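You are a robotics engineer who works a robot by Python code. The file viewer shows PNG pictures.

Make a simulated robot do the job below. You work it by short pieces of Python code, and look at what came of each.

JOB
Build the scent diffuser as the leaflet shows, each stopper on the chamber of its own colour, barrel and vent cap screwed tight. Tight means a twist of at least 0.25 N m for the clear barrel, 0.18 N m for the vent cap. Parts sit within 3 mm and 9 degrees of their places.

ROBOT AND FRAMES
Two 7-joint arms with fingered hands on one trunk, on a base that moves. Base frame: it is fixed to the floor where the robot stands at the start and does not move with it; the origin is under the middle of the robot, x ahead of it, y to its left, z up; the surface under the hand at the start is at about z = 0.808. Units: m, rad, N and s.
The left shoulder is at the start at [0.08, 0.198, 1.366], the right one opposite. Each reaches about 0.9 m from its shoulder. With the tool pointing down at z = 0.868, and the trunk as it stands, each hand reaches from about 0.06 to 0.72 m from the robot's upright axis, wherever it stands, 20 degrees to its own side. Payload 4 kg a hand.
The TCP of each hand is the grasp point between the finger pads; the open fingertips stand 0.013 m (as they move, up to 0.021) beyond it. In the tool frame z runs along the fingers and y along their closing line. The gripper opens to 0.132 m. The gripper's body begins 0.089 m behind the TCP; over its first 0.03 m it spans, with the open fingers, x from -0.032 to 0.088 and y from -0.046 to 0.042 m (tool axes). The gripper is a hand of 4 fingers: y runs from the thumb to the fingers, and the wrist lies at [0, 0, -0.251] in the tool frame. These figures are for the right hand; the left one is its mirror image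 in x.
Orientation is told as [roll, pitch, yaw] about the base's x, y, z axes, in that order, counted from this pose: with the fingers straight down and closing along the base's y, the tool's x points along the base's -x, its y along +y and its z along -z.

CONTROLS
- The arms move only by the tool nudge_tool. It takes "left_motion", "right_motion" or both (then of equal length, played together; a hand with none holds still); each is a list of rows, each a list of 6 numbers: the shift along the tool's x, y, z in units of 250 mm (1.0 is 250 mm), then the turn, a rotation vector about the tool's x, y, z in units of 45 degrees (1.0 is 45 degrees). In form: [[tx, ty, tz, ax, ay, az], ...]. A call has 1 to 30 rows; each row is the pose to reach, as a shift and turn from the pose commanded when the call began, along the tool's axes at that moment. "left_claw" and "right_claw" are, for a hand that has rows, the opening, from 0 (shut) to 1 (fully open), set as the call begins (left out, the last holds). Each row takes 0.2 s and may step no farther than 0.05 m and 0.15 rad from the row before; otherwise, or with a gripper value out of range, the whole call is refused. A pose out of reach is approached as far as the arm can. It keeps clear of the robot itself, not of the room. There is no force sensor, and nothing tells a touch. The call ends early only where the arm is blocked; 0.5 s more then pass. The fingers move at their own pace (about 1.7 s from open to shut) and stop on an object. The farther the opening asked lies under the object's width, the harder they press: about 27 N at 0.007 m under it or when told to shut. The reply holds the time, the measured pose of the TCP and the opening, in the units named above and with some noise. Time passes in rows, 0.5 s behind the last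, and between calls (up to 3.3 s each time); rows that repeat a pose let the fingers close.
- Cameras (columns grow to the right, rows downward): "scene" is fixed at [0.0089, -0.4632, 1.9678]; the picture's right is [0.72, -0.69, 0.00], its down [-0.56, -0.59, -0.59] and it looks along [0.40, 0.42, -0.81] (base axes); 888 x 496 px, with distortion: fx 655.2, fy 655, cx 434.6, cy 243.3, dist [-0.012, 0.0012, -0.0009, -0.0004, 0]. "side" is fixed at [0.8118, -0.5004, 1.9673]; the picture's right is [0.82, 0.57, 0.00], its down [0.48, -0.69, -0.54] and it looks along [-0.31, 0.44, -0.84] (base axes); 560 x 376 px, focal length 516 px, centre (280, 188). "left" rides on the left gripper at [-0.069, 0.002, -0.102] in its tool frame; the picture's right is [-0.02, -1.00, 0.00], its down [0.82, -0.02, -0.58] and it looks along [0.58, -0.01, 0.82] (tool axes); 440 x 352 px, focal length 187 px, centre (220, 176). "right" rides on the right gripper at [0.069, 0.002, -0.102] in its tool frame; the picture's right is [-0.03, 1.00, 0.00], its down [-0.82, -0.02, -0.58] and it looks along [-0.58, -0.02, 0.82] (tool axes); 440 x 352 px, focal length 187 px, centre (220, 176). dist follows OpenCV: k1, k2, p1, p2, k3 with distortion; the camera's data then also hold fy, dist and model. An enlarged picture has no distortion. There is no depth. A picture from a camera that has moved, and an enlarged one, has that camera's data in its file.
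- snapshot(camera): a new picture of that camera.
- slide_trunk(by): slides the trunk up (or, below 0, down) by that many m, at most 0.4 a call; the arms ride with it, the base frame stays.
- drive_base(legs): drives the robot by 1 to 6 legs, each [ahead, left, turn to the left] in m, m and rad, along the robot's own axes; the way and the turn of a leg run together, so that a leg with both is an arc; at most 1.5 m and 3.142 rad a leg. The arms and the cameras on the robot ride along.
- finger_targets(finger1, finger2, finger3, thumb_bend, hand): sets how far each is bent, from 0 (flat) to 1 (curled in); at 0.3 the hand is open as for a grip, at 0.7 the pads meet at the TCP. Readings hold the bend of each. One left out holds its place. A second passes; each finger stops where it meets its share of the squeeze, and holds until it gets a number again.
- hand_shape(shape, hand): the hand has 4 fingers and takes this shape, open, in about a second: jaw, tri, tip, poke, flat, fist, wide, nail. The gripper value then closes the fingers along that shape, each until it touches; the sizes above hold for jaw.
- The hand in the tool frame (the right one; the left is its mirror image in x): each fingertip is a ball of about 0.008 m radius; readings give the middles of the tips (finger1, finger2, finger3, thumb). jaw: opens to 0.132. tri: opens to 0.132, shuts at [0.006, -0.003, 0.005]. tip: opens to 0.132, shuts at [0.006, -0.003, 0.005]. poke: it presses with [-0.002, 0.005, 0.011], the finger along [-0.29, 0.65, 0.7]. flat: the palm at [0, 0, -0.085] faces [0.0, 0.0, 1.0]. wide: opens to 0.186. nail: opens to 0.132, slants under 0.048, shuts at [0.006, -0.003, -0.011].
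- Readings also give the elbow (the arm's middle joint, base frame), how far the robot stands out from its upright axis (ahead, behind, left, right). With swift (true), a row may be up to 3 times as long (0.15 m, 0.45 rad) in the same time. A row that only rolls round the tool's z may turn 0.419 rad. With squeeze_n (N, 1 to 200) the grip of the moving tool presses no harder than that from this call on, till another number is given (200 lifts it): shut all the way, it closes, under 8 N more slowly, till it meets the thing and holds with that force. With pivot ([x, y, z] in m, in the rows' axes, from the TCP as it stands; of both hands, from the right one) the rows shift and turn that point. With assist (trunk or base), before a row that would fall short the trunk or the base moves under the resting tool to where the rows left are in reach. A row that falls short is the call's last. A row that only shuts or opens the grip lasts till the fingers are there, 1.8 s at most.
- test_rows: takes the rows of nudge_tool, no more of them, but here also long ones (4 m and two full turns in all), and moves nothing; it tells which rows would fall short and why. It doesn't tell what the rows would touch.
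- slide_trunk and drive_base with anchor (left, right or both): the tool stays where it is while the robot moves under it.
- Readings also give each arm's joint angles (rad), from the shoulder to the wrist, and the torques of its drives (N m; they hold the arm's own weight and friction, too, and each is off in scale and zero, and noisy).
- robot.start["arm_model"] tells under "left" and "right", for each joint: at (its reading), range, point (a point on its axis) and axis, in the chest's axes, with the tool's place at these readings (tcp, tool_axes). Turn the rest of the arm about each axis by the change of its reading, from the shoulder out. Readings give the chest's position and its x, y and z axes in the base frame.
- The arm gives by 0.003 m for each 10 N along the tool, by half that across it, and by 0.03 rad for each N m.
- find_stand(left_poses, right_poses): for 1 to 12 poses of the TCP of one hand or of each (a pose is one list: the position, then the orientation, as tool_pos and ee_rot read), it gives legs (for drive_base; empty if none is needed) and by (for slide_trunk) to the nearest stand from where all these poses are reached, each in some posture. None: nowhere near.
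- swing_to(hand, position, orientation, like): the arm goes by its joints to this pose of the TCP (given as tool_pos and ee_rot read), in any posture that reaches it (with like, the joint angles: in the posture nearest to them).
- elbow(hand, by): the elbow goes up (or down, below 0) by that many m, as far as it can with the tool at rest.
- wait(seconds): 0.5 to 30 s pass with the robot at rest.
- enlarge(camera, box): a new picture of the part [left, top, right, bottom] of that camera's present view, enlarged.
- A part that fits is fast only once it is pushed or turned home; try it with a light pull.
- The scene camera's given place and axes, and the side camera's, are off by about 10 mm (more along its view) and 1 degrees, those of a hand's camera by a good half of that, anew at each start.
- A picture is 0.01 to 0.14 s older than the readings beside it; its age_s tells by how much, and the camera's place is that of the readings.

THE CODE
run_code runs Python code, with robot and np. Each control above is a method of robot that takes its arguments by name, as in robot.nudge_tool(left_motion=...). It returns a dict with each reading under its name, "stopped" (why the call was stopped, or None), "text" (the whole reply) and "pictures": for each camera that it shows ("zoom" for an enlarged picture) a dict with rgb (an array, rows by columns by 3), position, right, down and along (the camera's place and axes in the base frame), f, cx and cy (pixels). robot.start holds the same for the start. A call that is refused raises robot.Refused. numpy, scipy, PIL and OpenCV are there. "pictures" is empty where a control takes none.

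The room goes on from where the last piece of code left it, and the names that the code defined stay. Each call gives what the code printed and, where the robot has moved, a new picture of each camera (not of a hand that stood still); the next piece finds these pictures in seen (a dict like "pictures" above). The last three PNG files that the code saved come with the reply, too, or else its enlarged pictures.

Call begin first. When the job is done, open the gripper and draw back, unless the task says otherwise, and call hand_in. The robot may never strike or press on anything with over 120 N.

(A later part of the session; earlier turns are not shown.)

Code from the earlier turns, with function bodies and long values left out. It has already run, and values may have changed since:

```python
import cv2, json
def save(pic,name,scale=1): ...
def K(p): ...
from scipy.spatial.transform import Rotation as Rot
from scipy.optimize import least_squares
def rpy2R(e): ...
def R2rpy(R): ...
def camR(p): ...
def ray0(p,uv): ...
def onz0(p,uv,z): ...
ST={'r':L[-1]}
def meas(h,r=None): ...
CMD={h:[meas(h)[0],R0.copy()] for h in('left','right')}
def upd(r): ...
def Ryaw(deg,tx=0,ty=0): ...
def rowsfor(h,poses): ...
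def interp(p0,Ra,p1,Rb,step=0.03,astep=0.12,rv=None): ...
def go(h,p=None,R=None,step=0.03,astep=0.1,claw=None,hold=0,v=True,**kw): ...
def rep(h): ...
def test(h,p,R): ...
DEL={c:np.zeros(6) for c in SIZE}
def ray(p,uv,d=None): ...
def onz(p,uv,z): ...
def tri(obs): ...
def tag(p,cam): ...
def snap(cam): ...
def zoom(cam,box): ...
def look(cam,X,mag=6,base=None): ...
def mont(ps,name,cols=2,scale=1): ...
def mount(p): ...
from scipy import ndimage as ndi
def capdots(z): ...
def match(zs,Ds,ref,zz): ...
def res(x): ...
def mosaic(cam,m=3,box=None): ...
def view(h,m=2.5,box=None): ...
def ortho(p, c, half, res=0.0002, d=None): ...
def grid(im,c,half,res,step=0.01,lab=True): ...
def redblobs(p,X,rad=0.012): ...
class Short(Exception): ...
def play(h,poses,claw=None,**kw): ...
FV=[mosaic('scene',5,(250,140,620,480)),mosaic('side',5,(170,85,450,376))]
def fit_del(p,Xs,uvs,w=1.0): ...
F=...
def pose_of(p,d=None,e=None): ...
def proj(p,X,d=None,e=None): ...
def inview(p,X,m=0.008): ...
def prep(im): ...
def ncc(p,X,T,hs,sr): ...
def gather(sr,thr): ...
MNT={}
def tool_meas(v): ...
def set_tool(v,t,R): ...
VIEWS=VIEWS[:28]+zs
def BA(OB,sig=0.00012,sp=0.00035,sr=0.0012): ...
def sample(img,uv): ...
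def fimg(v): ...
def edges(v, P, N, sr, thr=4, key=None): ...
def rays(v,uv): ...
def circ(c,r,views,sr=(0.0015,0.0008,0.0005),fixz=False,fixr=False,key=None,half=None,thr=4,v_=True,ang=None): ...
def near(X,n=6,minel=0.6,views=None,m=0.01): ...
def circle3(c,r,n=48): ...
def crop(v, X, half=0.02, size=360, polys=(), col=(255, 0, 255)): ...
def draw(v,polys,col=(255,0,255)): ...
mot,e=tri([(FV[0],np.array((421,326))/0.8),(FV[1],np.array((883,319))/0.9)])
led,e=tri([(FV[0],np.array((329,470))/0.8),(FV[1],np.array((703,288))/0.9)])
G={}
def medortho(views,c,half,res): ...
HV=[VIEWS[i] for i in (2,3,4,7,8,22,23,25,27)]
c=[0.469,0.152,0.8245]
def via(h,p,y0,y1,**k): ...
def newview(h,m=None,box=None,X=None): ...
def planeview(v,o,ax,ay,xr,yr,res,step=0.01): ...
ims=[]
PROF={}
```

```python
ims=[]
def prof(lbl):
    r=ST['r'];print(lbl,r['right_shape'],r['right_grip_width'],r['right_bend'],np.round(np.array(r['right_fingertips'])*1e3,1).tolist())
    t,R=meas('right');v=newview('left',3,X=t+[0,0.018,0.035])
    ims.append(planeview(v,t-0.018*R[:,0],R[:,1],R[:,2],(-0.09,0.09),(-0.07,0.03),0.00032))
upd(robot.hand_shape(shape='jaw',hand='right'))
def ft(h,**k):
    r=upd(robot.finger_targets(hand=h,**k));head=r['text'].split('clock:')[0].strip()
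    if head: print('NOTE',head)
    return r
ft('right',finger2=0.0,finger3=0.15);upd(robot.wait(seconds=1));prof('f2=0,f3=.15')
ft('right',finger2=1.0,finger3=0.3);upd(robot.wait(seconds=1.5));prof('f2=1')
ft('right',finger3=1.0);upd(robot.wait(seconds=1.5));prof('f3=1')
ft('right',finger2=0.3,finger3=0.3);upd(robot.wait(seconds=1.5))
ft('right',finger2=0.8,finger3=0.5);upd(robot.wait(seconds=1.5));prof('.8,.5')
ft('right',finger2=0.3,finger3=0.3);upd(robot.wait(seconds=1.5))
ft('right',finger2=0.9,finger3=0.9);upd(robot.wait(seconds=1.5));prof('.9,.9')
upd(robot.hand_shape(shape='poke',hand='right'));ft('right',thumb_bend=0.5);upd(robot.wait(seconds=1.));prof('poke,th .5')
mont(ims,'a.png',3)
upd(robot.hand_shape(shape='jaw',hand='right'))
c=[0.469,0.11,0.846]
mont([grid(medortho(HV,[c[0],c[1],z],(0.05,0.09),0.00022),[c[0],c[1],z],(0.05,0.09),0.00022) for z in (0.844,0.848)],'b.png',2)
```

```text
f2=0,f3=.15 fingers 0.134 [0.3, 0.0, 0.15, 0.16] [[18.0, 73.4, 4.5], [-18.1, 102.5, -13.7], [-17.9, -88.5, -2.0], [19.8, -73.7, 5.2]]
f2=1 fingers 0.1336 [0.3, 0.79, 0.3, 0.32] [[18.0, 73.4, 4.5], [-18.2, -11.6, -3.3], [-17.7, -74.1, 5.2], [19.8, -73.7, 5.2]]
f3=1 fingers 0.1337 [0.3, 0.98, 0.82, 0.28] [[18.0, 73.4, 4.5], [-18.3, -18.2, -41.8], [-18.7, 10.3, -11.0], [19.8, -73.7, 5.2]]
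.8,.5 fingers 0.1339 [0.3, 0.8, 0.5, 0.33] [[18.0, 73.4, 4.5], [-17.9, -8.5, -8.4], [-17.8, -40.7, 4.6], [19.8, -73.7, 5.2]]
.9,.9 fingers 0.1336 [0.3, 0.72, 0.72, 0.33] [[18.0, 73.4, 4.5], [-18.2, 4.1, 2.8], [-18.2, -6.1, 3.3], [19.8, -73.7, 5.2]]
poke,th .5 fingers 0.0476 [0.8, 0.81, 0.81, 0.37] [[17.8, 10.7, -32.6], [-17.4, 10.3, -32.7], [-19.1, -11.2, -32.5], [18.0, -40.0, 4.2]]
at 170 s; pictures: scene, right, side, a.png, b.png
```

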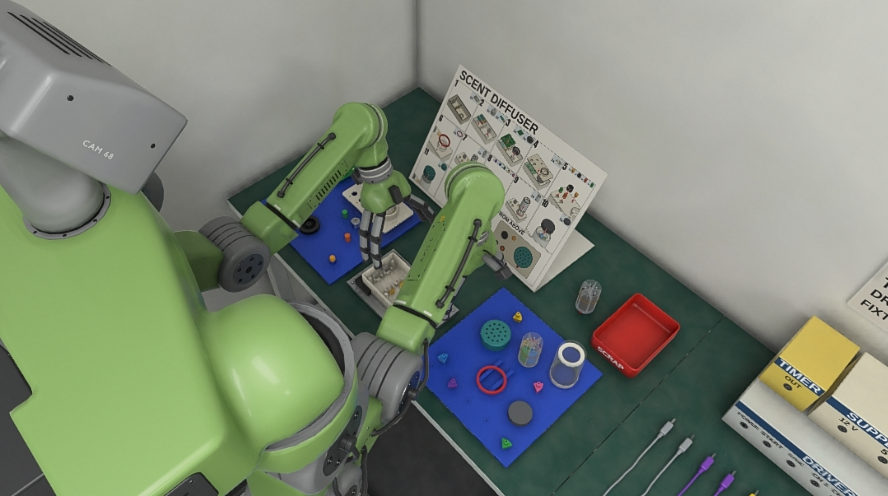

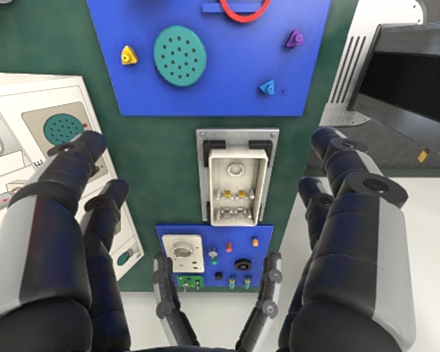

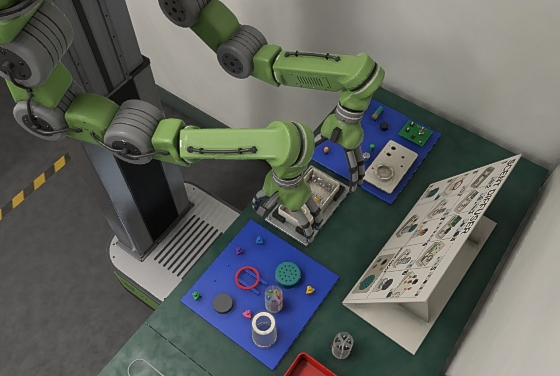

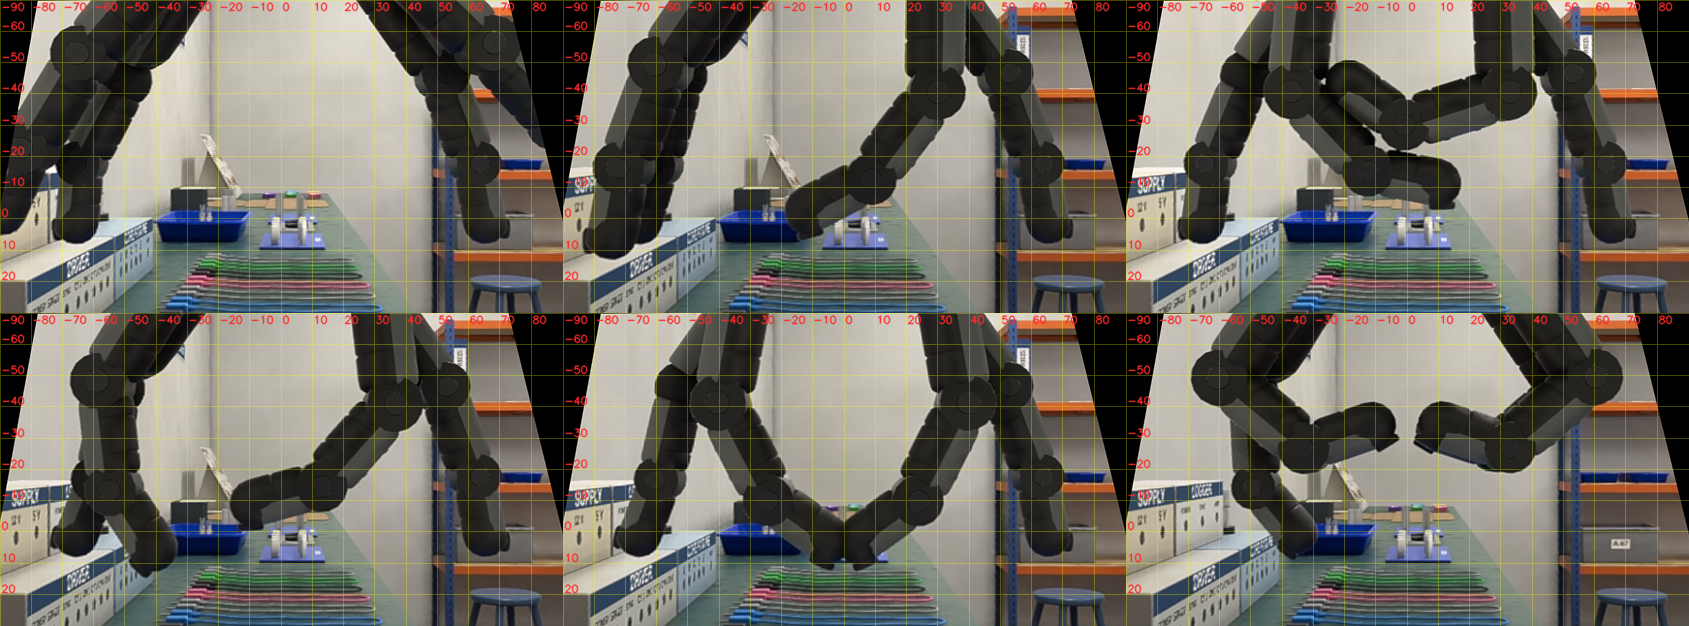

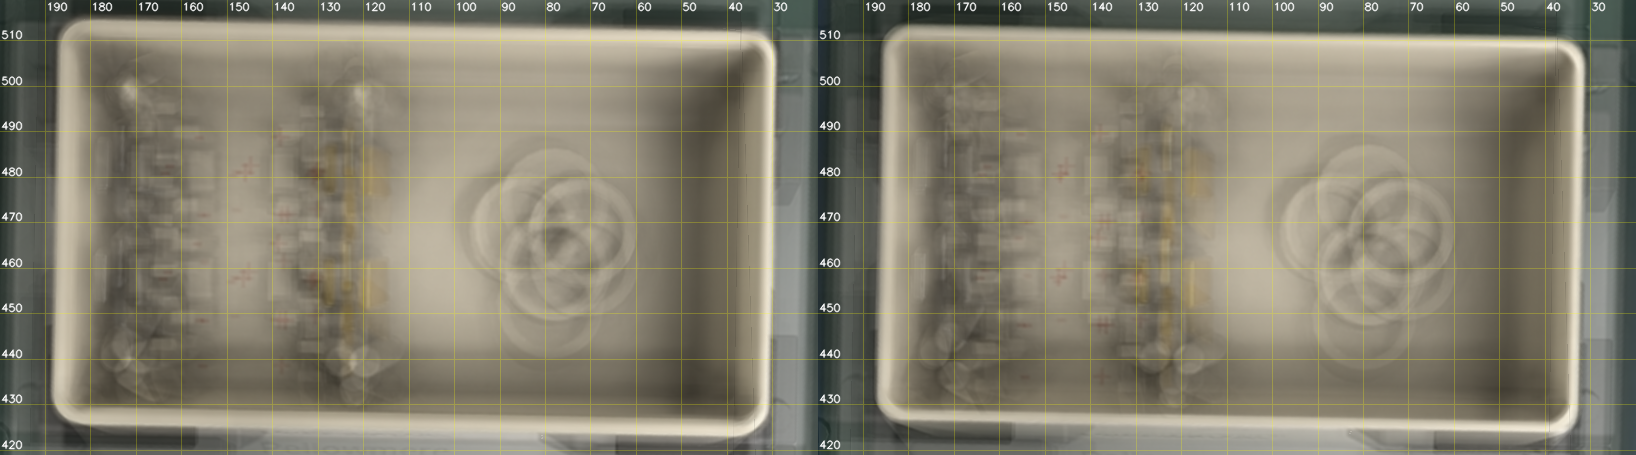

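```python
def rect3(x,m=0):
    cx,cy,z,a,hx,hy=x;c,s=np.cos(a),np.sin(a)
    L=np.array([[hx,hy],[hx,-hy],[-hx,-hy],[-hx,hy],[hx,hy]]);return np.c_[cx+c*L[:,0]-s*L[:,1],cy+s*L[:,0]+c*L[:,1],np.full(5,z)]
def rect(x,views,sr=(0.002,0.001,0.0006),m=0.008,key=None,half=None,fix=(),n=14,thr=4):
    x=np.array(x,float);fr=[i for i in range(6) if i not in fix]
    for s_ in sr:
        O=[];Dd=[];Sd=[]
        c,s=np.cos(x[3]),np.sin(x[3]);ax=np.array([[c,s,0],[-s,c,0]])
        for v in views:
            for a,sg in[(0,1),(0,-1),(1,1),(1,-1)]:
                N=sg*ax[a];t=np.linspace(-1,1,n)*(x[5-a]-m);P=x[:3]+N*x[4+a]+t[:,None]*ax[1-a]
                uv,ok=edges(v,P,np.tile(N,(n,1)),s_,thr,key);o,d=rays(v,uv)
                if half and ((P[0]-o)@N>0)!=(half=='far'):continue
                O+=[o]*ok.sum();Dd+=list(d[ok]);Sd+=[(a,sg)]*ok.sum()
        O=np.array(O);Dd=np.array(Dd);Sd=np.array(Sd)
        def f(q):
            y=x.copy();y[fr]=q
            P=O+Dd*((y[2]-O[:,2])/Dd[:,2])[:,None]-y[:3];c,s=np.cos(y[3]),np.sin(y[3]);Lc=np.c_[c*P[:,0]+s*P[:,1],-s*P[:,0]+c*P[:,1]]
            return (Lc[np.arange(len(O)),Sd[:,0]]*Sd[:,1]-y[4+Sd[:,0]])*1e3
        r=least_squares(f,x[fr],x_scale=1e-3,loss='cauchy',f_scale=0.12);x[fr]=r.x
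    print('rect',np.round(x*1e3,2),'deg',np.round(np.degrees(x[3]),2),'n',len(O),'inl',np.round(np.mean(np.abs(r.fun)<0.15),2));return x
br=lambda I:I[...,0]
HV=[VIEWS[i] for i in (1,2,3,4,5,7,8,9,22,23,24,25,26,27)]
G['rim']=rect([0.4686,0.1098,0.847,-0.019,0.044,0.077],HV,key=br,half='far')
G['rim_i']=rect(G['rim']-[0,0,0,0,0.0024,0.0024],HV,key=lambda I:-I[...,0],half='near',sr=(0.001,0.0006))
for k,c in [('postA',(0.4388,0.1747,0.834)),('postB',(0.4378,0.1227,0.834)),('postC',(0.5008,0.1735,0.834)),('postD',(0.4998,0.1215,0.834))]:
    G[k]=circ(c,0.0035,HV,sr=(0.0008,0.0005),key=br)
LV=VIEWS[12:22]
lc=(F['h1']+F['sq'])/2
c=[0.585,0.325,0.8245];c2=[0.588,0.47,0.818];c3=[0.43,0.47,0.8165]
mont([grid(ortho(VIEWS[15],c,(0.055,0.085),0.00022),c,(0.055,0.085),0.00022),grid(ortho(VIEWS[15],c2,(0.055,0.045),0.00022),c2,(0.055,0.045),0.00022),grid(ortho(VIEWS[13],c,(0.055,0.085),0.00022),c,(0.055,0.085),0.00022),grid(ortho(VIEWS[17],c3,(0.055,0.05),0.00022),c3,(0.055,0.05),0.00022)],'a.png',2)
```

```text
rect [468.79 109.09 846.1  -18.74  43.99  78.04] deg -1.07 n 549 inl 0.59
rect [ 459.05 -398.69  845.65  -19.18   41.   -432.8 ] deg -1.1 n 109 inl 0.83
circ [438.93 174.56 834.69   3.5 ] n 888 inl 0.62
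circ [437.94 122.57 834.74   3.46] n 980 inl 0.69
circ [500.89 173.43 834.03   3.56] n 738 inl 0.44
circ [500.01 121.44 834.05   3.49] n 744 inl 0.45
at 170 s; pictures: a.png
```

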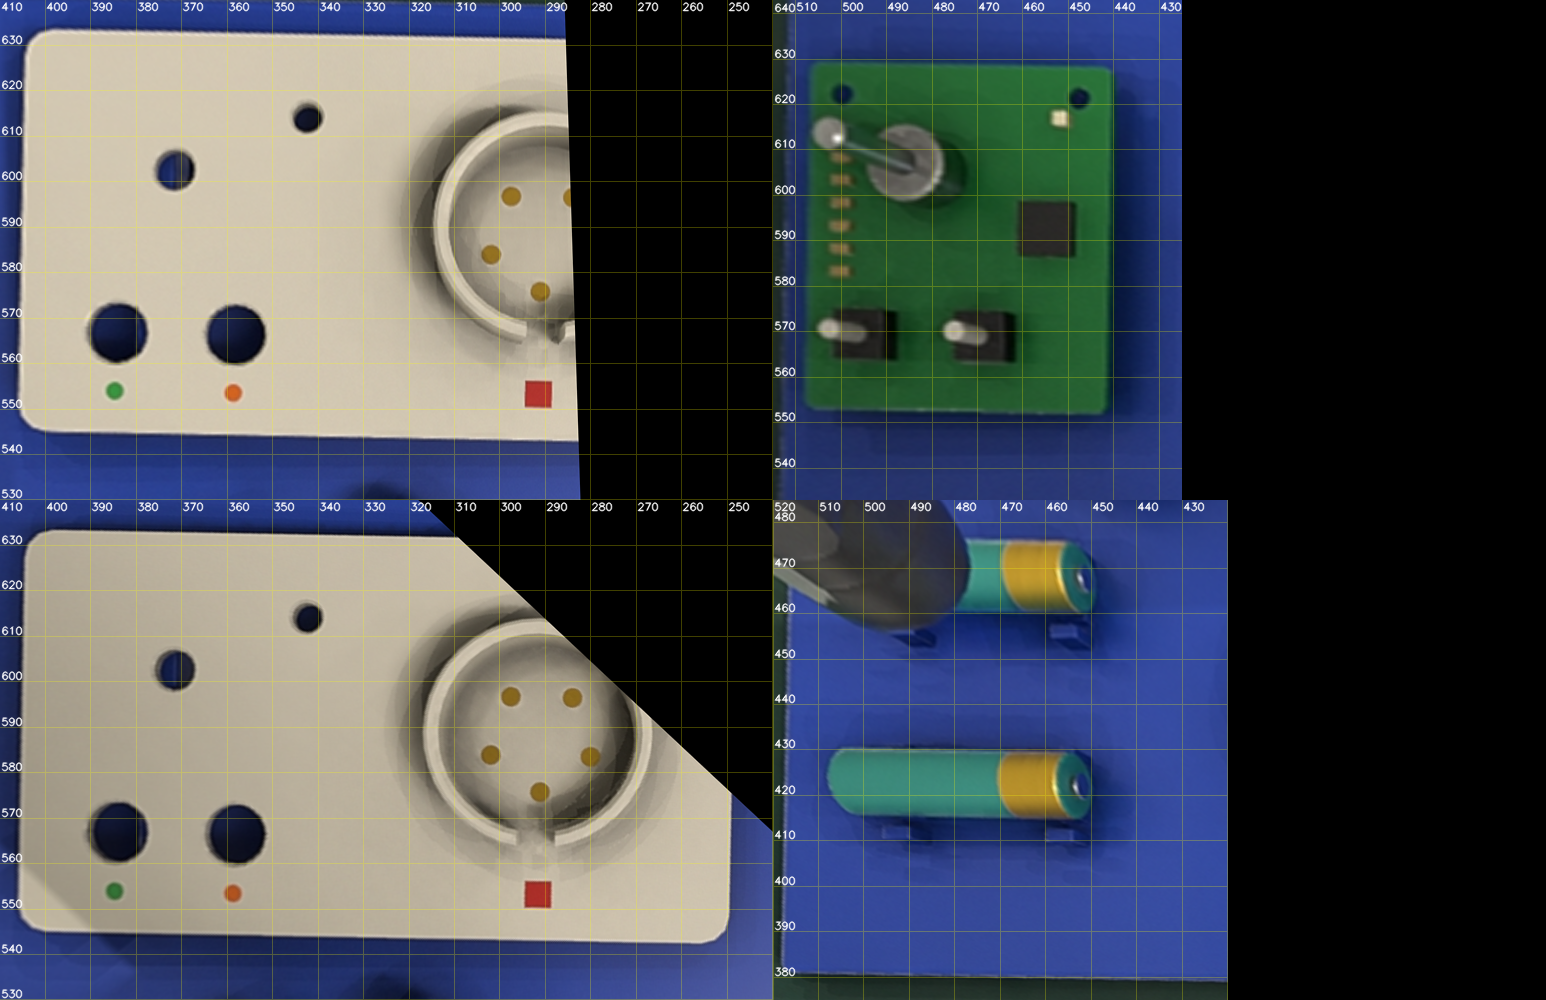

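```python
blue=lambda I:I[...,2]-I[...,1]
G['matL']=rect([0.515,0.379,0.808,-0.0187,0.135,0.144],VIEWS[:28],key=blue,half='far',sr=(0.005,0.002,0.001),n=24)
G['matR']=rect([0.506,-0.152,0.808,-0.0187,0.135,0.134],VIEWS[:28],key=blue,half='far',sr=(0.005,0.002,0.001),n=24)
G['plate']=rect([0.4688,0.109,0.812,-0.0187,0.064,0.099],VIEWS[:28],key=br,half='far',sr=(0.004,0.002,0.001),n=20)
G['lid']=rect([0.588,0.327,0.8245,-0.0187,0.044,0.078],LV,key=br,half='far')
grn=lambda I:I[...,1]-I[...,2]
G['pcb']=rect([0.5906,0.474,0.818,-0.0187,0.038,0.033],LV+FV,key=grn,half='far',m=0.004,thr=2)
HA=G['rim'][3];HC=G['rim'][:2].copy();HR=Rot.from_euler('z',HA).as_matrix()
def HW(lx,ly,z): return np.r_[HC,0]+HR@np.array([lx,ly,0])+[0,0,z]
def HL(X): return HR.T@(np.array(X[:3])-np.r_[HC,0])
STATIC=[('rim',br),('matL',blue),('matR',blue),('plate',br)]
def localize(v,v_=True,sp=0.0006,sr=0.0015):
    v['e']=np.zeros(6)
    for s_ in (0.002,0.001):
        Q=[]
        for k,key in STATIC:
            x=G[k];c,s=np.cos(x[3]),np.sin(x[3]);ax=np.array([[c,s,0],[-s,c,0]]);o,_=pose_of(v)
            for a,sg in[(0,1),(0,-1),(1,1),(1,-1)]:
                N=sg*ax[a];n=30;t=np.linspace(-1,1,n)*(x[5-a]-0.009);P=x[:3]+N*x[4+a]+t[:,None]*ax[1-a]
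                if (P[0]-o)@N<0.004:continue
                uv,ok=edges(v,P,np.tile(N,(n,1)),s_,6,key);ok&=np.linalg.norm(P-o,axis=1)<0.4
                Q+=[(u,p,N) for u,p,g in zip(uv,P,ok) if g]
        if len(Q)<15: print('localize: too few');return v
        UV=np.array([q[0] for q in Q]);P=np.array([q[1] for q in Q]);N=np.array([q[2] for q in Q])
        def f(e):
            v['e']=e;o,d=rays(v,UV);T=np.cross([0,0,1],N);nn=np.cross(d,T);nn/=np.linalg.norm(nn,axis=1)[:,None]
            return np.r_[((P-o)*nn).sum(1)/0.00015*0.5,e[:3]/sr,e[3:]/sp]
        s=least_squares(f,v['e'].copy(),x_scale=1e-3,loss='soft_l1',f_scale=0.5);v['e']=s.x
    if v_:print('loc',np.round(s.x*1e3,2),'n',len(Q),'med',np.round(np.median(np.abs(s.fun[:-6]))*0.3,3))
    return v
for i in (2,4,7,13,17,22,23,27):
    v=dict(VIEWS[i]);e0=v['e'].copy();X=onz(v,(550,330),0.82);uv=proj(v,X);localize(v,False);print(i,np.round((v['e']-e0)*1e3,2),np.round((onz(v,uv,0.82)-X)*1e3,2))
# ---- finger model
TY=np.array([0.0054,0.015,0.032,0.074]);JY=[0.022,0.0315,0.045,0.074];JZ=[-0.008,-0.0085,-0.012,-0.016];MY=[0.0365,0.045,0.054,0.061];MZ=[-0.041,-0.0425,-0.0455,-0.0495]
def chain(x,sg,ty):
    if ty=='tuck': P=[(0.010,-0.032),(0.031,-0.026),(0.0565,-0.048),(0.03,-0.088)]
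    else: P=[(ty,0.005),(np.interp(ty,TY,JY),np.interp(ty,TY,JZ)),(np.interp(ty,TY,MY),np.interp(ty,TY,MZ)),(0.03,-0.088)]
    P=np.array([(x,sg*y,z) for y,z in P]);t=np.linspace(0,1,12)[:,None]
    pts=np.vstack([P[i]+t*(P[i+1]-P[i]) for i in range(3)]);r=np.r_[np.full(12,0.008),np.full(12,0.0083),np.full(12,0.009)]
    if ty!='tuck': pts=np.vstack([pts,[x,sg*(ty-0.0005),0.0125]]);r=np.r_[r,0.0015]
    return pts,r
SX={'left':-1,'right':1}
def handpts(h,tyA,tyB):
    s=SX[h];L=[chain(s*0.018,1,tyA),chain(s*0.018,-1,tyA),chain(-s*0.018,1,tyB),chain(-s*0.018,-1,tyB),(np.array([[s*0.072,0,-0.105]]),np.array([0.022]))]
    return np.vstack([l[0] for l in L]),np.concatenate([l[1] for l in L])
def sd_cyl(P,c,r,z0,z1):
    a=np.linalg.norm(P[:,:2]-np.array(c[:2]),axis=1)-r;b=np.maximum(z0-P[:,2],P[:,2]-z1)
    return np.hypot(np.maximum(a,0),np.maximum(b,0))+np.minimum(np.maximum(a,b),0)
def sd_box(P,c,a,hx,hy,z0,z1):
    d=P[:,:2]-np.array(c[:2]);cs,sn=np.cos(a),np.sin(a);q=np.c_[np.abs(cs*d[:,0]+sn*d[:,1])-hx,np.abs(-sn*d[:,0]+cs*d[:,1])-hy,np.maximum(z0-P[:,2],P[:,2]-z1)]
    return np.linalg.norm(np.maximum(q,0),axis=1)+np.minimum(q.max(1),0)
OBS={}
def addcyl(k,c,r,z1,z0=0.8):OBS[k]=lambda P,c=np.array(c[:2]):sd_cyl(P,c,r,z0,z1)
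def addbox(k,c,hx,hy,z1,z0=0.8,a=None):OBS[k]=lambda P,c=np.array(c[:2]),a=(HA if a is None else a):sd_box(P,c,a,hx,hy,z0,z1)
addbox('matL',G['matL'],*G['matL'][4:],0.808);addbox('matR',G['matR'],*G['matR'][4:],0.808)
addbox('floor',HW(0,0,0),0.044,0.078,0.815)
for n_,(lx,ly,hx,hy) in {'wall+x':(0.0425,0,0.0015,0.078),'wall-x':(-0.0425,0,0.0015,0.078),'wall+y':(0,0.0765,0.044,0.0015),'wall-y':(0,-0.0765,0.044,0.0015)}.items():addbox(n_,HW(lx,ly,0),hx,hy,0.8467)
for k in 'ABCD':addcyl('post'+k,G['post'+k],0.0035,0.835 if k in'AB' else 0.841)
addcyl('seat',HW(0,-0.036,0),0.0134,0.8205)
for bx in(-0.0135,0.0135):
    for ly in(0.0155,0.0695):addbox('plate%g%g'%(bx,ly),HW(bx,ly,0),0.006,0.001,0.832)
    for ly in(0.0245,0.0605):
        for dx in(-0.009,0.009):addbox('clip%g%g%g'%(bx,ly,dx),HW(bx+dx,ly,0),0.0015,0.003,0.8253)
addcyl('gb',G['gb'],0.006,0.828);addcyl('ob',G['ob'],0.006,0.828);addcyl('knob',G['knob'],0.012,0.8235);addcyl('imp',G['imp'],0.024,0.82);addcyl('led',led,0.007,0.833)
addbox('lid',G['lid'],0.044,0.078,0.825);addcyl('collar',(0.5872,0.291),0.0235,0.838);addbox('pcb',G['pcb'],0.038,0.033,0.819)
addbox('bat1',(0.4225,0.478),0.0073,0.025,0.826);addbox('bat2',(0.4675,0.477),0.0073,0.025,0.826)
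def clear(h,t,R,tyA,tyB='tuck',skip=(),n=3):
    P,r=handpts(h,tyA,tyB);W=t+P@R.T
    d=sorted((float(np.round((f(W)-r).min()*1e3,1)),k) for k,f in OBS.items() if k not in skip);return d[:n]
def Rp(h,yaw,tilt=0,roll=0):
    # tilt>0 raises the far pair; roll turns about the tool's x
    return Ryaw(yaw)@Rot.from_euler('x',roll,degrees=True).as_matrix()@Rot.from_euler('y',-SX[h]*tilt,degrees=True).as_matrix()
def PA(h): return np.array([SX[h]*0.018,0,0.005])
def tcp_for(h,X,R,P=None): return np.array(X[:3])-R@(PA(h) if P is None else P)
R=Rp('left',0,10);print(R@np.array([0.018,0,0.005])-R@PA('left'))
for yaw in range(-220,-140,10):
    R=Rp('left',yaw,10);print(yaw,clear('left',tcp_for('left',np.r_[G['motor'][:2],0.8195],R),R,0.022))
for yaw in (-235,-225,-215,-145,-135,-125,-55,-45):
    R=Rp('left',yaw,10);print(yaw,clear('left',tcp_for('left',HW(0,-0.036,0.8265),R),R,0.020))
```

```text
rect [513.79 378.21 807.9  -18.4  134.72 144.72] deg -1.05 n 755 inl 0.47
rect [ 503.68 -151.74  808.57  -17.68  134.5   134.4 ] deg -1.01 n 510 inl 0.39
rect [468.91 111.15 809.45 -18.32  64.99 100.25] deg -1.05 n 594 inl 0.49
rect [587.86 326.92 824.93 -19.11  44.09  78.13] deg -1.09 n 319 inl 0.59
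rect [  612.24  1516.12   817.23   -20.61    38.42 -1008.45] deg -1.18 n 84 inl 0.48
2 [ 0.16 -8.19 -0.17  1.7  -0.03 -0.12] [-0.1  -0.02  0.  ]
4 [ 0.35 -1.23 -0.95  0.28  0.13 -0.1 ] [-0.04 -0.02  0.  ]
7 [ 1.47 -4.84 -1.23  0.73 -0.15  0.83] [ 0.05 -0.5   0.  ]
13 [-0.49  0.16  0.2  -0.02 -0.09 -0.17] [-0.   -0.03  0.  ]
17 [ 0.18  0.7   0.17 -0.23  0.2   0.16] [ 0.21 -0.06  0.  ]
22 [ 0.13 -0.6  -1.07  0.1   0.24 -0.36] [-0.08 -0.13  0.  ]
23 [ 0.88 -1.14  0.47  0.28  0.12 -0.21] [-0.13  0.06  0.  ]
27 [-13.03   0.44  -0.49  -0.13  -3.26  -0.77] [0.38 0.07 0.  ]
[-0.0355  0.      0.0063]
-220 [(0.4, 'lid'), (2.6, 'matL'), (2.9, 'ob')]
-210 [(2.6, 'matL'), (4.1, 'gb'), (4.8, 'lid')]
-200 [(-1.4, 'gb'), (2.6, 'matL'), (9.7, 'lid')]
-190 [(-6.5, 'gb'), (2.6, 'matL'), (14.6, 'lid')]
-180 [(-8.5, 'gb'), (2.6, 'matL'), (15.9, 'collar')]
-170 [(-6.8, 'gb'), (2.6, 'matL'), (13.1, 'collar')]
-160 [(-1.8, 'gb'), (2.6, 'matL'), (8.6, 'lid')]
-150 [(2.6, 'matL'), (3.4, 'gb'), (3.8, 'lid')]
-235 [(-0.4, 'wall-x'), (0.9, 'seat'), (2.6, 'floor')]
-225 [(0.9, 'seat'), (2.6, 'floor'), (3.3, 'wall-x')]
-215 [(0.9, 'seat'), (1.4, 'wall-y'), (2.6, 'floor')]
-145 [(-2.2, 'wall-y'), (0.9, 'seat'), (2.6, 'floor')]
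-135 [(0.9, 'seat'), (1.4, 'wall-y'), (2.4, 'wall-x')]
-125 [(-1.0, 'wall-x'), (0.9, 'seat'), (2.6, 'floor')]
-55 [(-0.4, 'wall+x'), (0.9, 'seat'), (2.6, 'floor')]
-45 [(0.5, 'wall-y'), (0.9, 'seat'), (2.6, 'floor')]
at 170 s; pictures: none, as the robot has not moved
```

```python
STATIC=[('rim',br),('matL',blue),('matR',blue)]
CMD['right'][0]=CMD['right'][0]+np.array([-0.0015,0.0022,-0.0011])
go('right',[0.44,-0.2,1.01],Ryaw(45));go('right',[0.40,-0.33,1.02],Ryaw(45))
def bend(ty): return float(0.3+(0.074-ty)/0.165)
def tips(h): return np.array(ST['r'][h+'_fingertips'])
def pinch_mode(h,ty):
    upd(robot.hand_shape(shape='poke',hand=h));upd(robot.wait(seconds=0.5))
    ft(h,thumb_bend=0.45);ft(h,finger1=0.45);upd(robot.wait(seconds=0.5));pinch(h,ty)
def pinch(h,ty,ty2=None,w=0.5):
    ft(h,finger1=bend(ty),thumb_bend=bend(ty if ty2 is None else ty2))
    if w: upd(robot.wait(seconds=w))
    print('tips',np.round(tips(h)*1e3,1).tolist(),'w',ST['r'][h+'_grip_width'])
go('left',[0.50,0.24,0.95],Ryaw(-250))
pinch_mode('left',0.0225)
R=Rp('left',-210,10);Xp=np.r_[G['motor'][:2],0.8203]
go('left',tcp_for('left',Xp+[0,0,0.07],R),R)
go('left',tcp_for('left',Xp+[0,0,0.028],R),R,step=0.015,hold=1)
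def tool_of(v):
    o,Rc=pose_of(v);d=DEL[v['cam']];Rn=Rc@Rot.from_rotvec(d[:3]).as_matrix().T;on=o-Rn@d[3:6];R=Rn@MNT[v['cam']][1].T
    return on-R@MNT[v['cam']][0],R
def lview(h,m=2.5,box=(0,0,440,280),v_=True):
    v=newview(h,m,box);localize(v,v_);t,R=tool_of(v)
    if v_: print('tool by vision - cmd',np.round((t-CMD[h][0])*1e3,2),np.round(Rot.from_matrix(R@CMD[h][1].T).as_rotvec()*1e3,1))
    return v
def ball(v,c,r=0.008):
    o,_=pose_of(v);w=c-o;d=np.linalg.norm(w);w/=d;a=np.cross(w,[0.3,0.1,1]);a/=np.linalg.norm(a);b=np.cross(w,a);th=np.linspace(0,2*np.pi,40)[:,None]
    return c-w*r*r/d+r*np.sqrt(1-r*r/d/d)*(np.cos(th)*a+np.sin(th)*b)
def tipballs(v,t,R,h,ty): return [ball(v,t+R@np.array([SX[h]*0.018,s*ty,0.005])) for s in(1,-1)]
v=lview('left');t,R=tool_of(v)
save(draw(v,tipballs(v,t,R,'left',0.0225)+[circle3(G['motor'],0.01)]),'a.png')
X=t+R@PA('left');ims=[]
for c in('scene','side'):
    z=look(c,X);ims.append(crop(z,X,0.05,500,tipballs(z,t,R,'left',0.0225)+[circle3(G['motor'],0.01)]))
mont(ims,'b.png')
```

```text
right p [ 0.4402 -0.2026  1.0107] err mm [ 0.2 -2.6  0.7] rot err mrad [1. 5. 1.] w 0.131 q [ 0.01 -0.6   1.58  1.    2.07  2.61 -0.3 ]
right p [ 0.4001 -0.3316  1.0215] err mm [ 0.1 -1.6  1.5] rot err mrad [-1.  8.  3.] w 0.131 q [ 0.39 -0.67  1.64  1.04  1.99  2.7  -0.76]
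left p [0.4995 0.2399 0.9501] err mm [-0.5 -0.1  0.1] rot err mrad [ 4. -2. -1.] w 0.132 q [ 0.1  -0.14  0.96  1.15  1.03 -2.57 -1.86]
tips [[-17.9, 22.6, 4.6], [17.8, 11.7, -33.6], [17.4, -10.9, -33.3], [-18.9, -15.2, -1.6]] w 0.0226
left p [0.5329 0.3125 0.8987] err mm [0.6 0.6 0.4] rot err mrad [ 4. -1.  2.] w 0.0226 q [ 0.32 -0.05  0.76  1.11  0.85 -2.11 -1.66]
left p [0.532  0.3118 0.8549] err mm [-0.3 -0.1 -1.4] rot err mrad [ 4.  2. -1.] w 0.0226 q [ 0.32 -0.01  0.66  1.08  0.77 -1.96 -1.76]
loc [ 0.63  0.68 -1.15  0.11  0.5  -0.  ] n 42 med 0.063
tool by vision - cmd [-0.3   0.25 -0.25] [3.5 2.3 0.7]
at 186 s; pictures: scene, right, left, side, a.png, b.png
```

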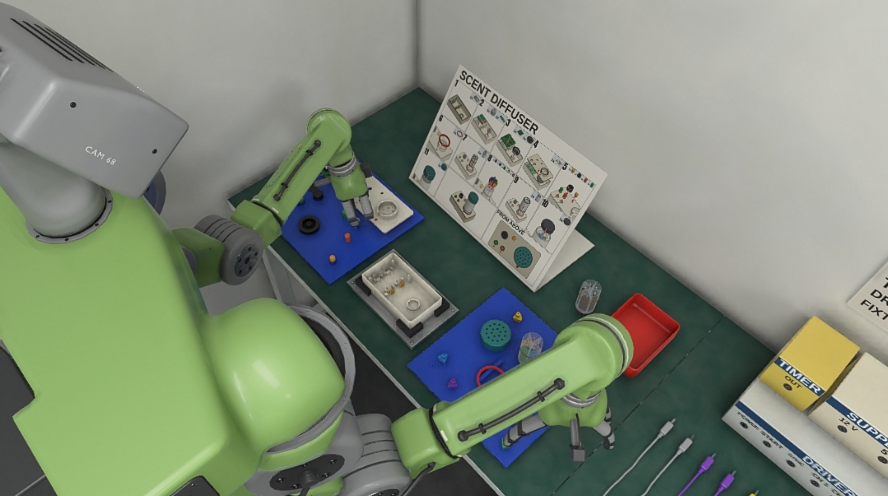

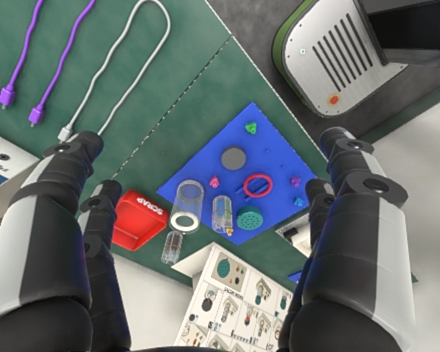

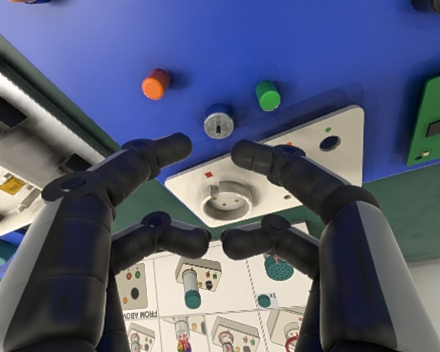

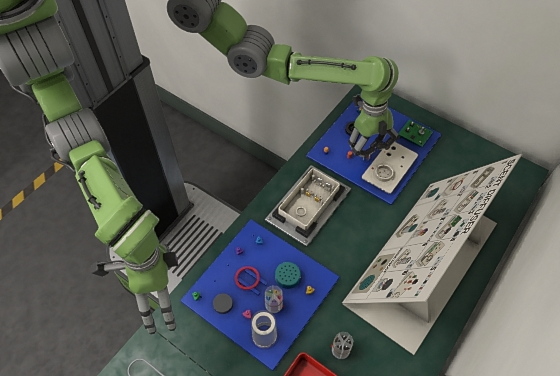

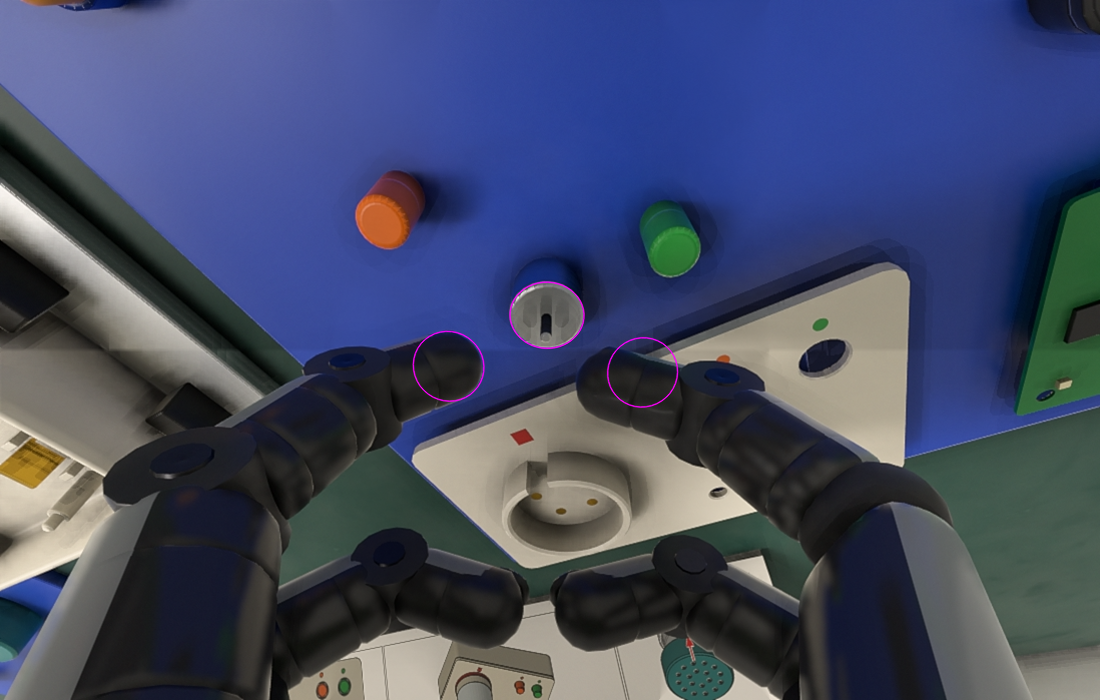

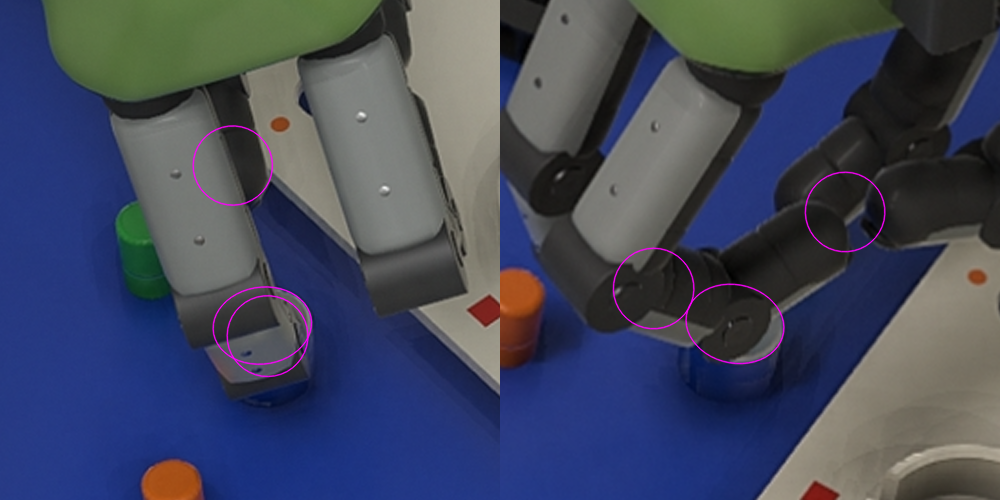

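```python
CMD['right'][0]=CMD['right'][0]+np.array([0.0002,-0.002,0.001])
R=CMD['left'][1];go('left',CMD['left'][0]+[0,0,0.02])
print(ST['r']['left_bend'],tips('left')[3])
for b in (0.3,0.4,0.5,0.55,0.58,0.6,0.62,0.64,0.66,0.62,0.58):
    ft('left',thumb_bend=b);a=tips('left')[3];upd(robot.wait(seconds=0.8));print(b,np.round(a*1e3,1),np.round(tips('left')[3]*1e3,1),ST['r']['left_bend'],ST['r']['left_grip_width'])
rep('left')
```

```text
left p [0.5308 0.312  0.8755] err mm [-1.5  0.1 -0.8] rot err mrad [ 3. -3. -1.] w 0.0226 q [ 0.32 -0.04  0.71  1.1   0.81 -2.03 -1.71]
[0.61, 0.8, 0.81, 0.63] [-0.0189 -0.0152 -0.0016]
0.3 [-18.8 -70.5   6.4] [-19.  -73.6   4.6] [0.61, 0.8, 0.81, 0.25] 0.0817
0.4 [-18.5 -67.9   5.4] [-18.1 -62.4   5.4] [0.61, 0.8, 0.81, 0.31] 0.0707
0.5 [-18.5 -47.    4.1] [-19.5 -37.9   2.2] [0.61, 0.8, 0.81, 0.37] 0.0461
0.55 [-18.8 -21.3  -2.6] [-18.7 -22.8  -1.5] [0.61, 0.8, 0.81, 0.43] 0.0316
0.58 [-19.8 -19.2  -2.3] [-19.8 -19.2  -2.3] [0.61, 0.8, 0.81, 0.59] 0.0274
0.6 [-19.  -15.1  -2.8] [-19.  -15.1  -2.8] [0.61, 0.8, 0.81, 0.62] 0.024
0.62 [-19.  -11.8  -1.4] [-19.  -11.8  -1.4] [0.61, 0.8, 0.81, 0.64] 0.0206
0.64 [-18.6  -9.1  -1.2] [-18.6  -9.1  -1.2] [0.61, 0.8, 0.81, 0.65] 0.018
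0.66 [-18.6  -6.9  -2.2] [-18.6  -6.9  -2.2] [0.61, 0.8, 0.81, 0.67] 0.0151
0.62 [-18.1 -13.3  -1.8] [-18.1 -13.3  -1.8] [0.61, 0.8, 0.81, 0.64] 0.0208
0.58 [-19.5 -19.3  -1.5] [-19.5 -19.3  -1.5] [0.61, 0.8, 0.81, 0.43] 0.0281
left p [0.5311 0.3122 0.8751] err mm [-1.2  0.3 -1.2] rot err mrad [ 2. -1. -2.] w 0.0281 q [ 0.32 -0.04  0.71  1.1   0.81 -2.03 -1.72]
at 206 s; pictures: scene, left, side
```

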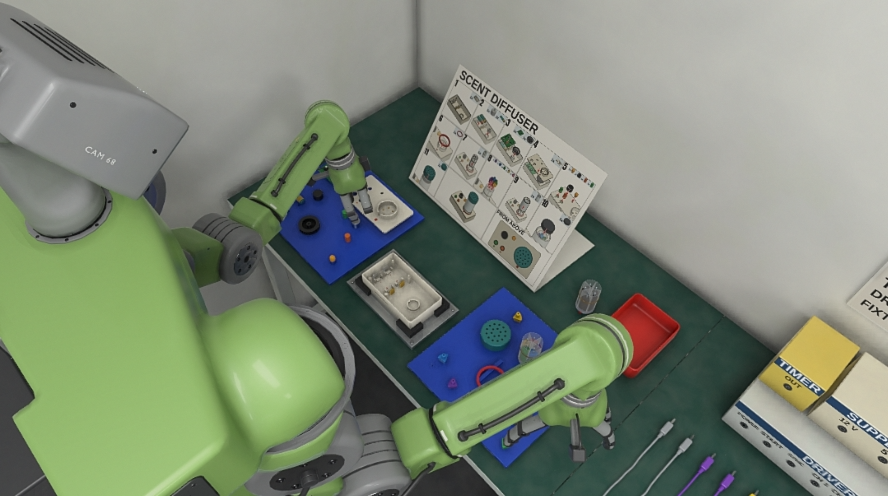

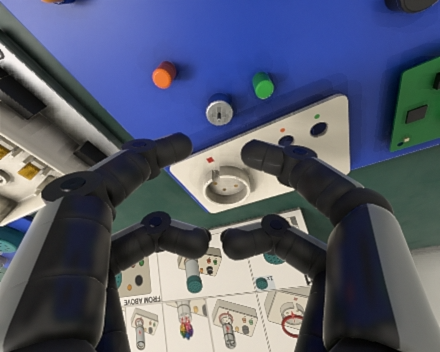

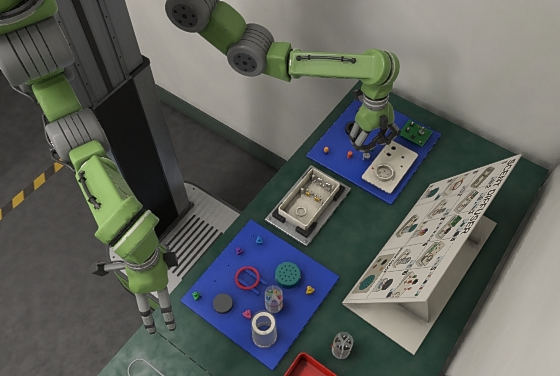

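```python
upd(robot.hand_shape(shape='jaw',hand='left'))
def PB(h): return np.array([-SX[h]*0.018,0,0.005])
def grip(h,w,rows=1,**kw):
    go(h,claw=min(1,max(0,w/0.132)),hold=rows-1,v=False,**kw);print('tips',np.round(tips(h)*1e3,1).tolist(),'w',ST['r'][h+'_grip_width'])
grip('left',0.029)
for tilt in(-20,-30):
  for yaw in (-215,-210,-205,-150):
    R=Rp('left',yaw,tilt);print(tilt,yaw,clear('left',tcp_for('left',np.r_[G['motor'][:2],0.8203],R,PB('left')),R,0.0225,0.0225),clear('left',tcp_for('left',np.r_[G['motor'][:2],0.8203],R,PB('left')),R,0.016,0.018,n=1))
  for yaw in (-235,-230,-225,-220,-135,-45):
    R=Rp('left',yaw,tilt);t=tcp_for('left',HW(0,-0.036,0.8273),R,PB('left'));print('   ',tilt,yaw,clear('left',t,R,0.020,0.020),test('left',t,R)[:60].split('\n')[0])
```

```text
tips [[-18.5, 20.7, 5.3], [17.8, 22.1, 5.6], [17.9, -22.4, 5.1], [-19.3, -23.1, 5.0]] w 0.0299
-20 -215 [(-1.1, 'lid'), (0.3, 'gb'), (3.8, 'matL')] [(0.2, 'lid')]
-20 -210 [(0.6, 'lid'), (2.7, 'gb'), (3.7, 'ob')] [(1.7, 'lid')]
-20 -205 [(1.3, 'ob'), (2.6, 'lid'), (3.8, 'matL')] [(3.3, 'lid')]
-20 -150 [(-1.2, 'gb'), (-0.1, 'lid'), (3.8, 'matL')] [(-1.2, 'gb')]
    -20 -235 [(-7.6, 'wall-x'), (-2.6, 'wall+x'), (1.5, 'seat')] every row is in reach
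    -20 -230 [(-8.1, 'wall-x'), (-1.2, 'wall+x'), (-0.4, 'wall-y')] every row is in reach
    -20 -225 [(-8.5, 'wall-x'), (-2.1, 'wall-y'), (0.4, 'wall+x')] every row is in reach
    -20 -220 [(-8.5, 'wall-x'), (-3.6, 'wall-y'), (1.5, 'seat')] every row is in reach
    -20 -135 [(-9.2, 'wall-y'), (-8.4, 'wall-x'), (-0.3, 'wall+x')] every row is in reach
    -20 -45 [(-9.3, 'wall-y'), (-8.5, 'wall+x'), (0.4, 'wall-x')] every row is in reach
-30 -215 [(-2.5, 'lid'), (3.3, 'gb'), (4.3, 'matL')] [(-1.4, 'lid')]
-30 -210 [(-1.0, 'lid'), (4.3, 'matL'), (4.8, 'gb')] [(-0.1, 'lid')]
-30 -205 [(0.7, 'lid'), (4.3, 'matL'), (4.9, 'ob')] [(1.2, 'lid')]
-30 -150 [(-3.1, 'gb'), (-1.7, 'lid'), (4.3, 'matL')] [(-3.2, 'gb')]
    -30 -235 [(-5.4, 'wall+x'), (-3.3, 'wall-x'), (-2.3, 'wall-y')] every row is in reach
    -30 -230 [(-4.2, 'wall+x'), (-3.9, 'wall-x'), (-3.6, 'wall-y')] every row is in reach
    -30 -225 [(-5.2, 'wall-y'), (-4.2, 'wall-x'), (-3.0, 'wall+x')] every row is in reach
    -30 -220 [(-6.5, 'wall-y'), (-4.4, 'wall-x'), (-1.6, 'wall+x')] every row is in reach
    -30 -135 [(-6.1, 'wall-y'), (-4.1, 'wall-x'), (-3.5, 'wall+x')] every row is in reach
    -30 -45 [(-5.9, 'wall-y'), (-4.2, 'wall+x'), (-3.0, 'wall-x')] every row is in reach
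at 210 s; pictures: scene, side
```

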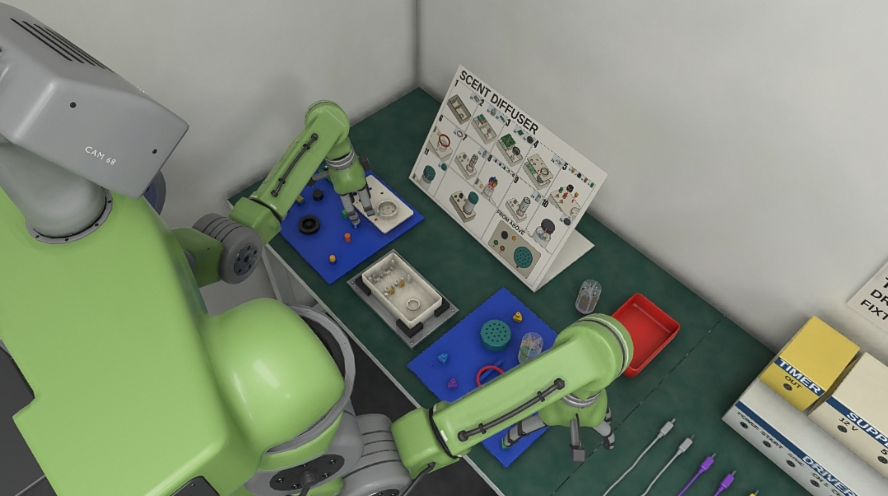

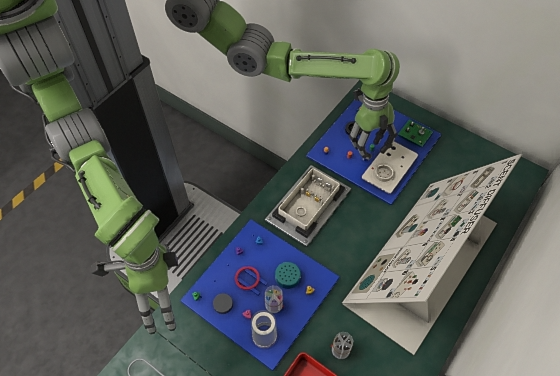

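```python
def pinchB(h,ty,ty2=None,w=0.5,v=True):
    ft(h,finger2=bend(ty),finger3=bend(ty if ty2 is None else ty2))
    if w: upd(robot.wait(seconds=w))
    if v: print('tips',np.round(tips(h)*1e3,1).tolist(),ST['r'][h+'_bend'])
def spreadA(h):
    ft(h,finger1=0.0,thumb_bend=0.0);upd(robot.wait(seconds=2.0))
go('left',CMD['left'][0]+[0,0,0.015])
spreadA('left');pinchB('left',0.0225)
_chain=chain
def chain(x,sg,ty):
    if ty=='wide':
        P=np.array([(x,sg*y,z) for y,z in [(0.1025,-0.0137),(0.089,-0.030),(0.068,-0.056),(0.03,-0.088)]]);t=np.linspace(0,1,12)[:,None]
        return np.vstack([P[i]+t*(P[i+1]-P[i]) for i in range(3)]),np.full(36,0.009)
    return _chain(x,sg,ty)
for tilt in(0,-10):
  for yaw in (-215,-210,-205,-150):
    R=Rp('left',yaw,tilt);print(tilt,yaw,clear('left',tcp_for('left',np.r_[G['motor'][:2],0.8203],R,PB('left')),R,'wide',0.0225))
  for yaw in (-240,-235,-230,-225,-220):
    R=Rp('left',yaw,tilt);t=tcp_for('left',HW(0,-0.036,0.8273),R,PB('left'));print('   ',tilt,yaw,clear('left',t,R,'wide',0.020))
```

```text
left p [0.5324 0.3116 0.8908] err mm [ 0.1 -0.3 -0.5] rot err mrad [ 2. -1. -2.] w 0.0301 q [ 0.32 -0.04  0.75  1.1   0.84 -2.09 -1.68]
tips [[-18.6, 103.5, -13.2], [17.8, 22.1, 5.6], [17.9, -22.4, 5.1], [-19.3, -102.5, -11.8]] [0.0, 0.61, 0.61, 0.26]
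0 -215 [(1.5, 'lid'), (3.3, 'matL'), (6.5, 'led')]
0 -210 [(3.3, 'matL'), (3.6, 'lid'), (5.6, 'gb')]
0 -205 [(3.0, 'gb'), (3.3, 'matL'), (5.9, 'lid')]
0 -150 [(2.0, 'gb'), (2.6, 'lid'), (3.3, 'matL')]
    0 -240 [(0.5, 'wall+x'), (0.5, 'wall-x'), (1.5, 'seat')]
    0 -235 [(1.5, 'seat'), (2.3, 'wall+x'), (2.3, 'wall-x')]
    0 -230 [(-1.2, 'wall+x'), (1.5, 'seat'), (3.3, 'floor')]
    0 -225 [(-8.2, 'wall+x'), (1.5, 'seat'), (3.0, 'postC')]
    0 -220 [(-4.4, 'wall+x'), (-3.5, 'postC'), (-0.4, 'wall+y')]
-10 -215 [(0.2, 'lid'), (3.4, 'matL'), (8.7, 'gb')]
-10 -210 [(2.2, 'lid'), (3.4, 'matL'), (6.6, 'gb')]
-10 -205 [(3.4, 'matL'), (4.2, 'gb'), (4.3, 'lid')]
-10 -150 [(0.5, 'gb'), (1.3, 'lid'), (3.4, 'matL')]
    -10 -240 [(-1.4, 'wall+x'), (1.5, 'seat'), (2.3, 'wall-x')]
    -10 -235 [(-0.0, 'wall+x'), (1.5, 'seat'), (3.4, 'floor')]
    -10 -230 [(1.5, 'seat'), (1.6, 'wall+x'), (2.8, 'wall-y')]
    -10 -225 [(-2.4, 'wall+x'), (0.8, 'wall-y'), (1.5, 'seat')]
    -10 -220 [(-3.5, 'wall+x'), (-0.9, 'wall-y'), (1.5, 'seat')]
at 215 s; pictures: scene, left, side
```

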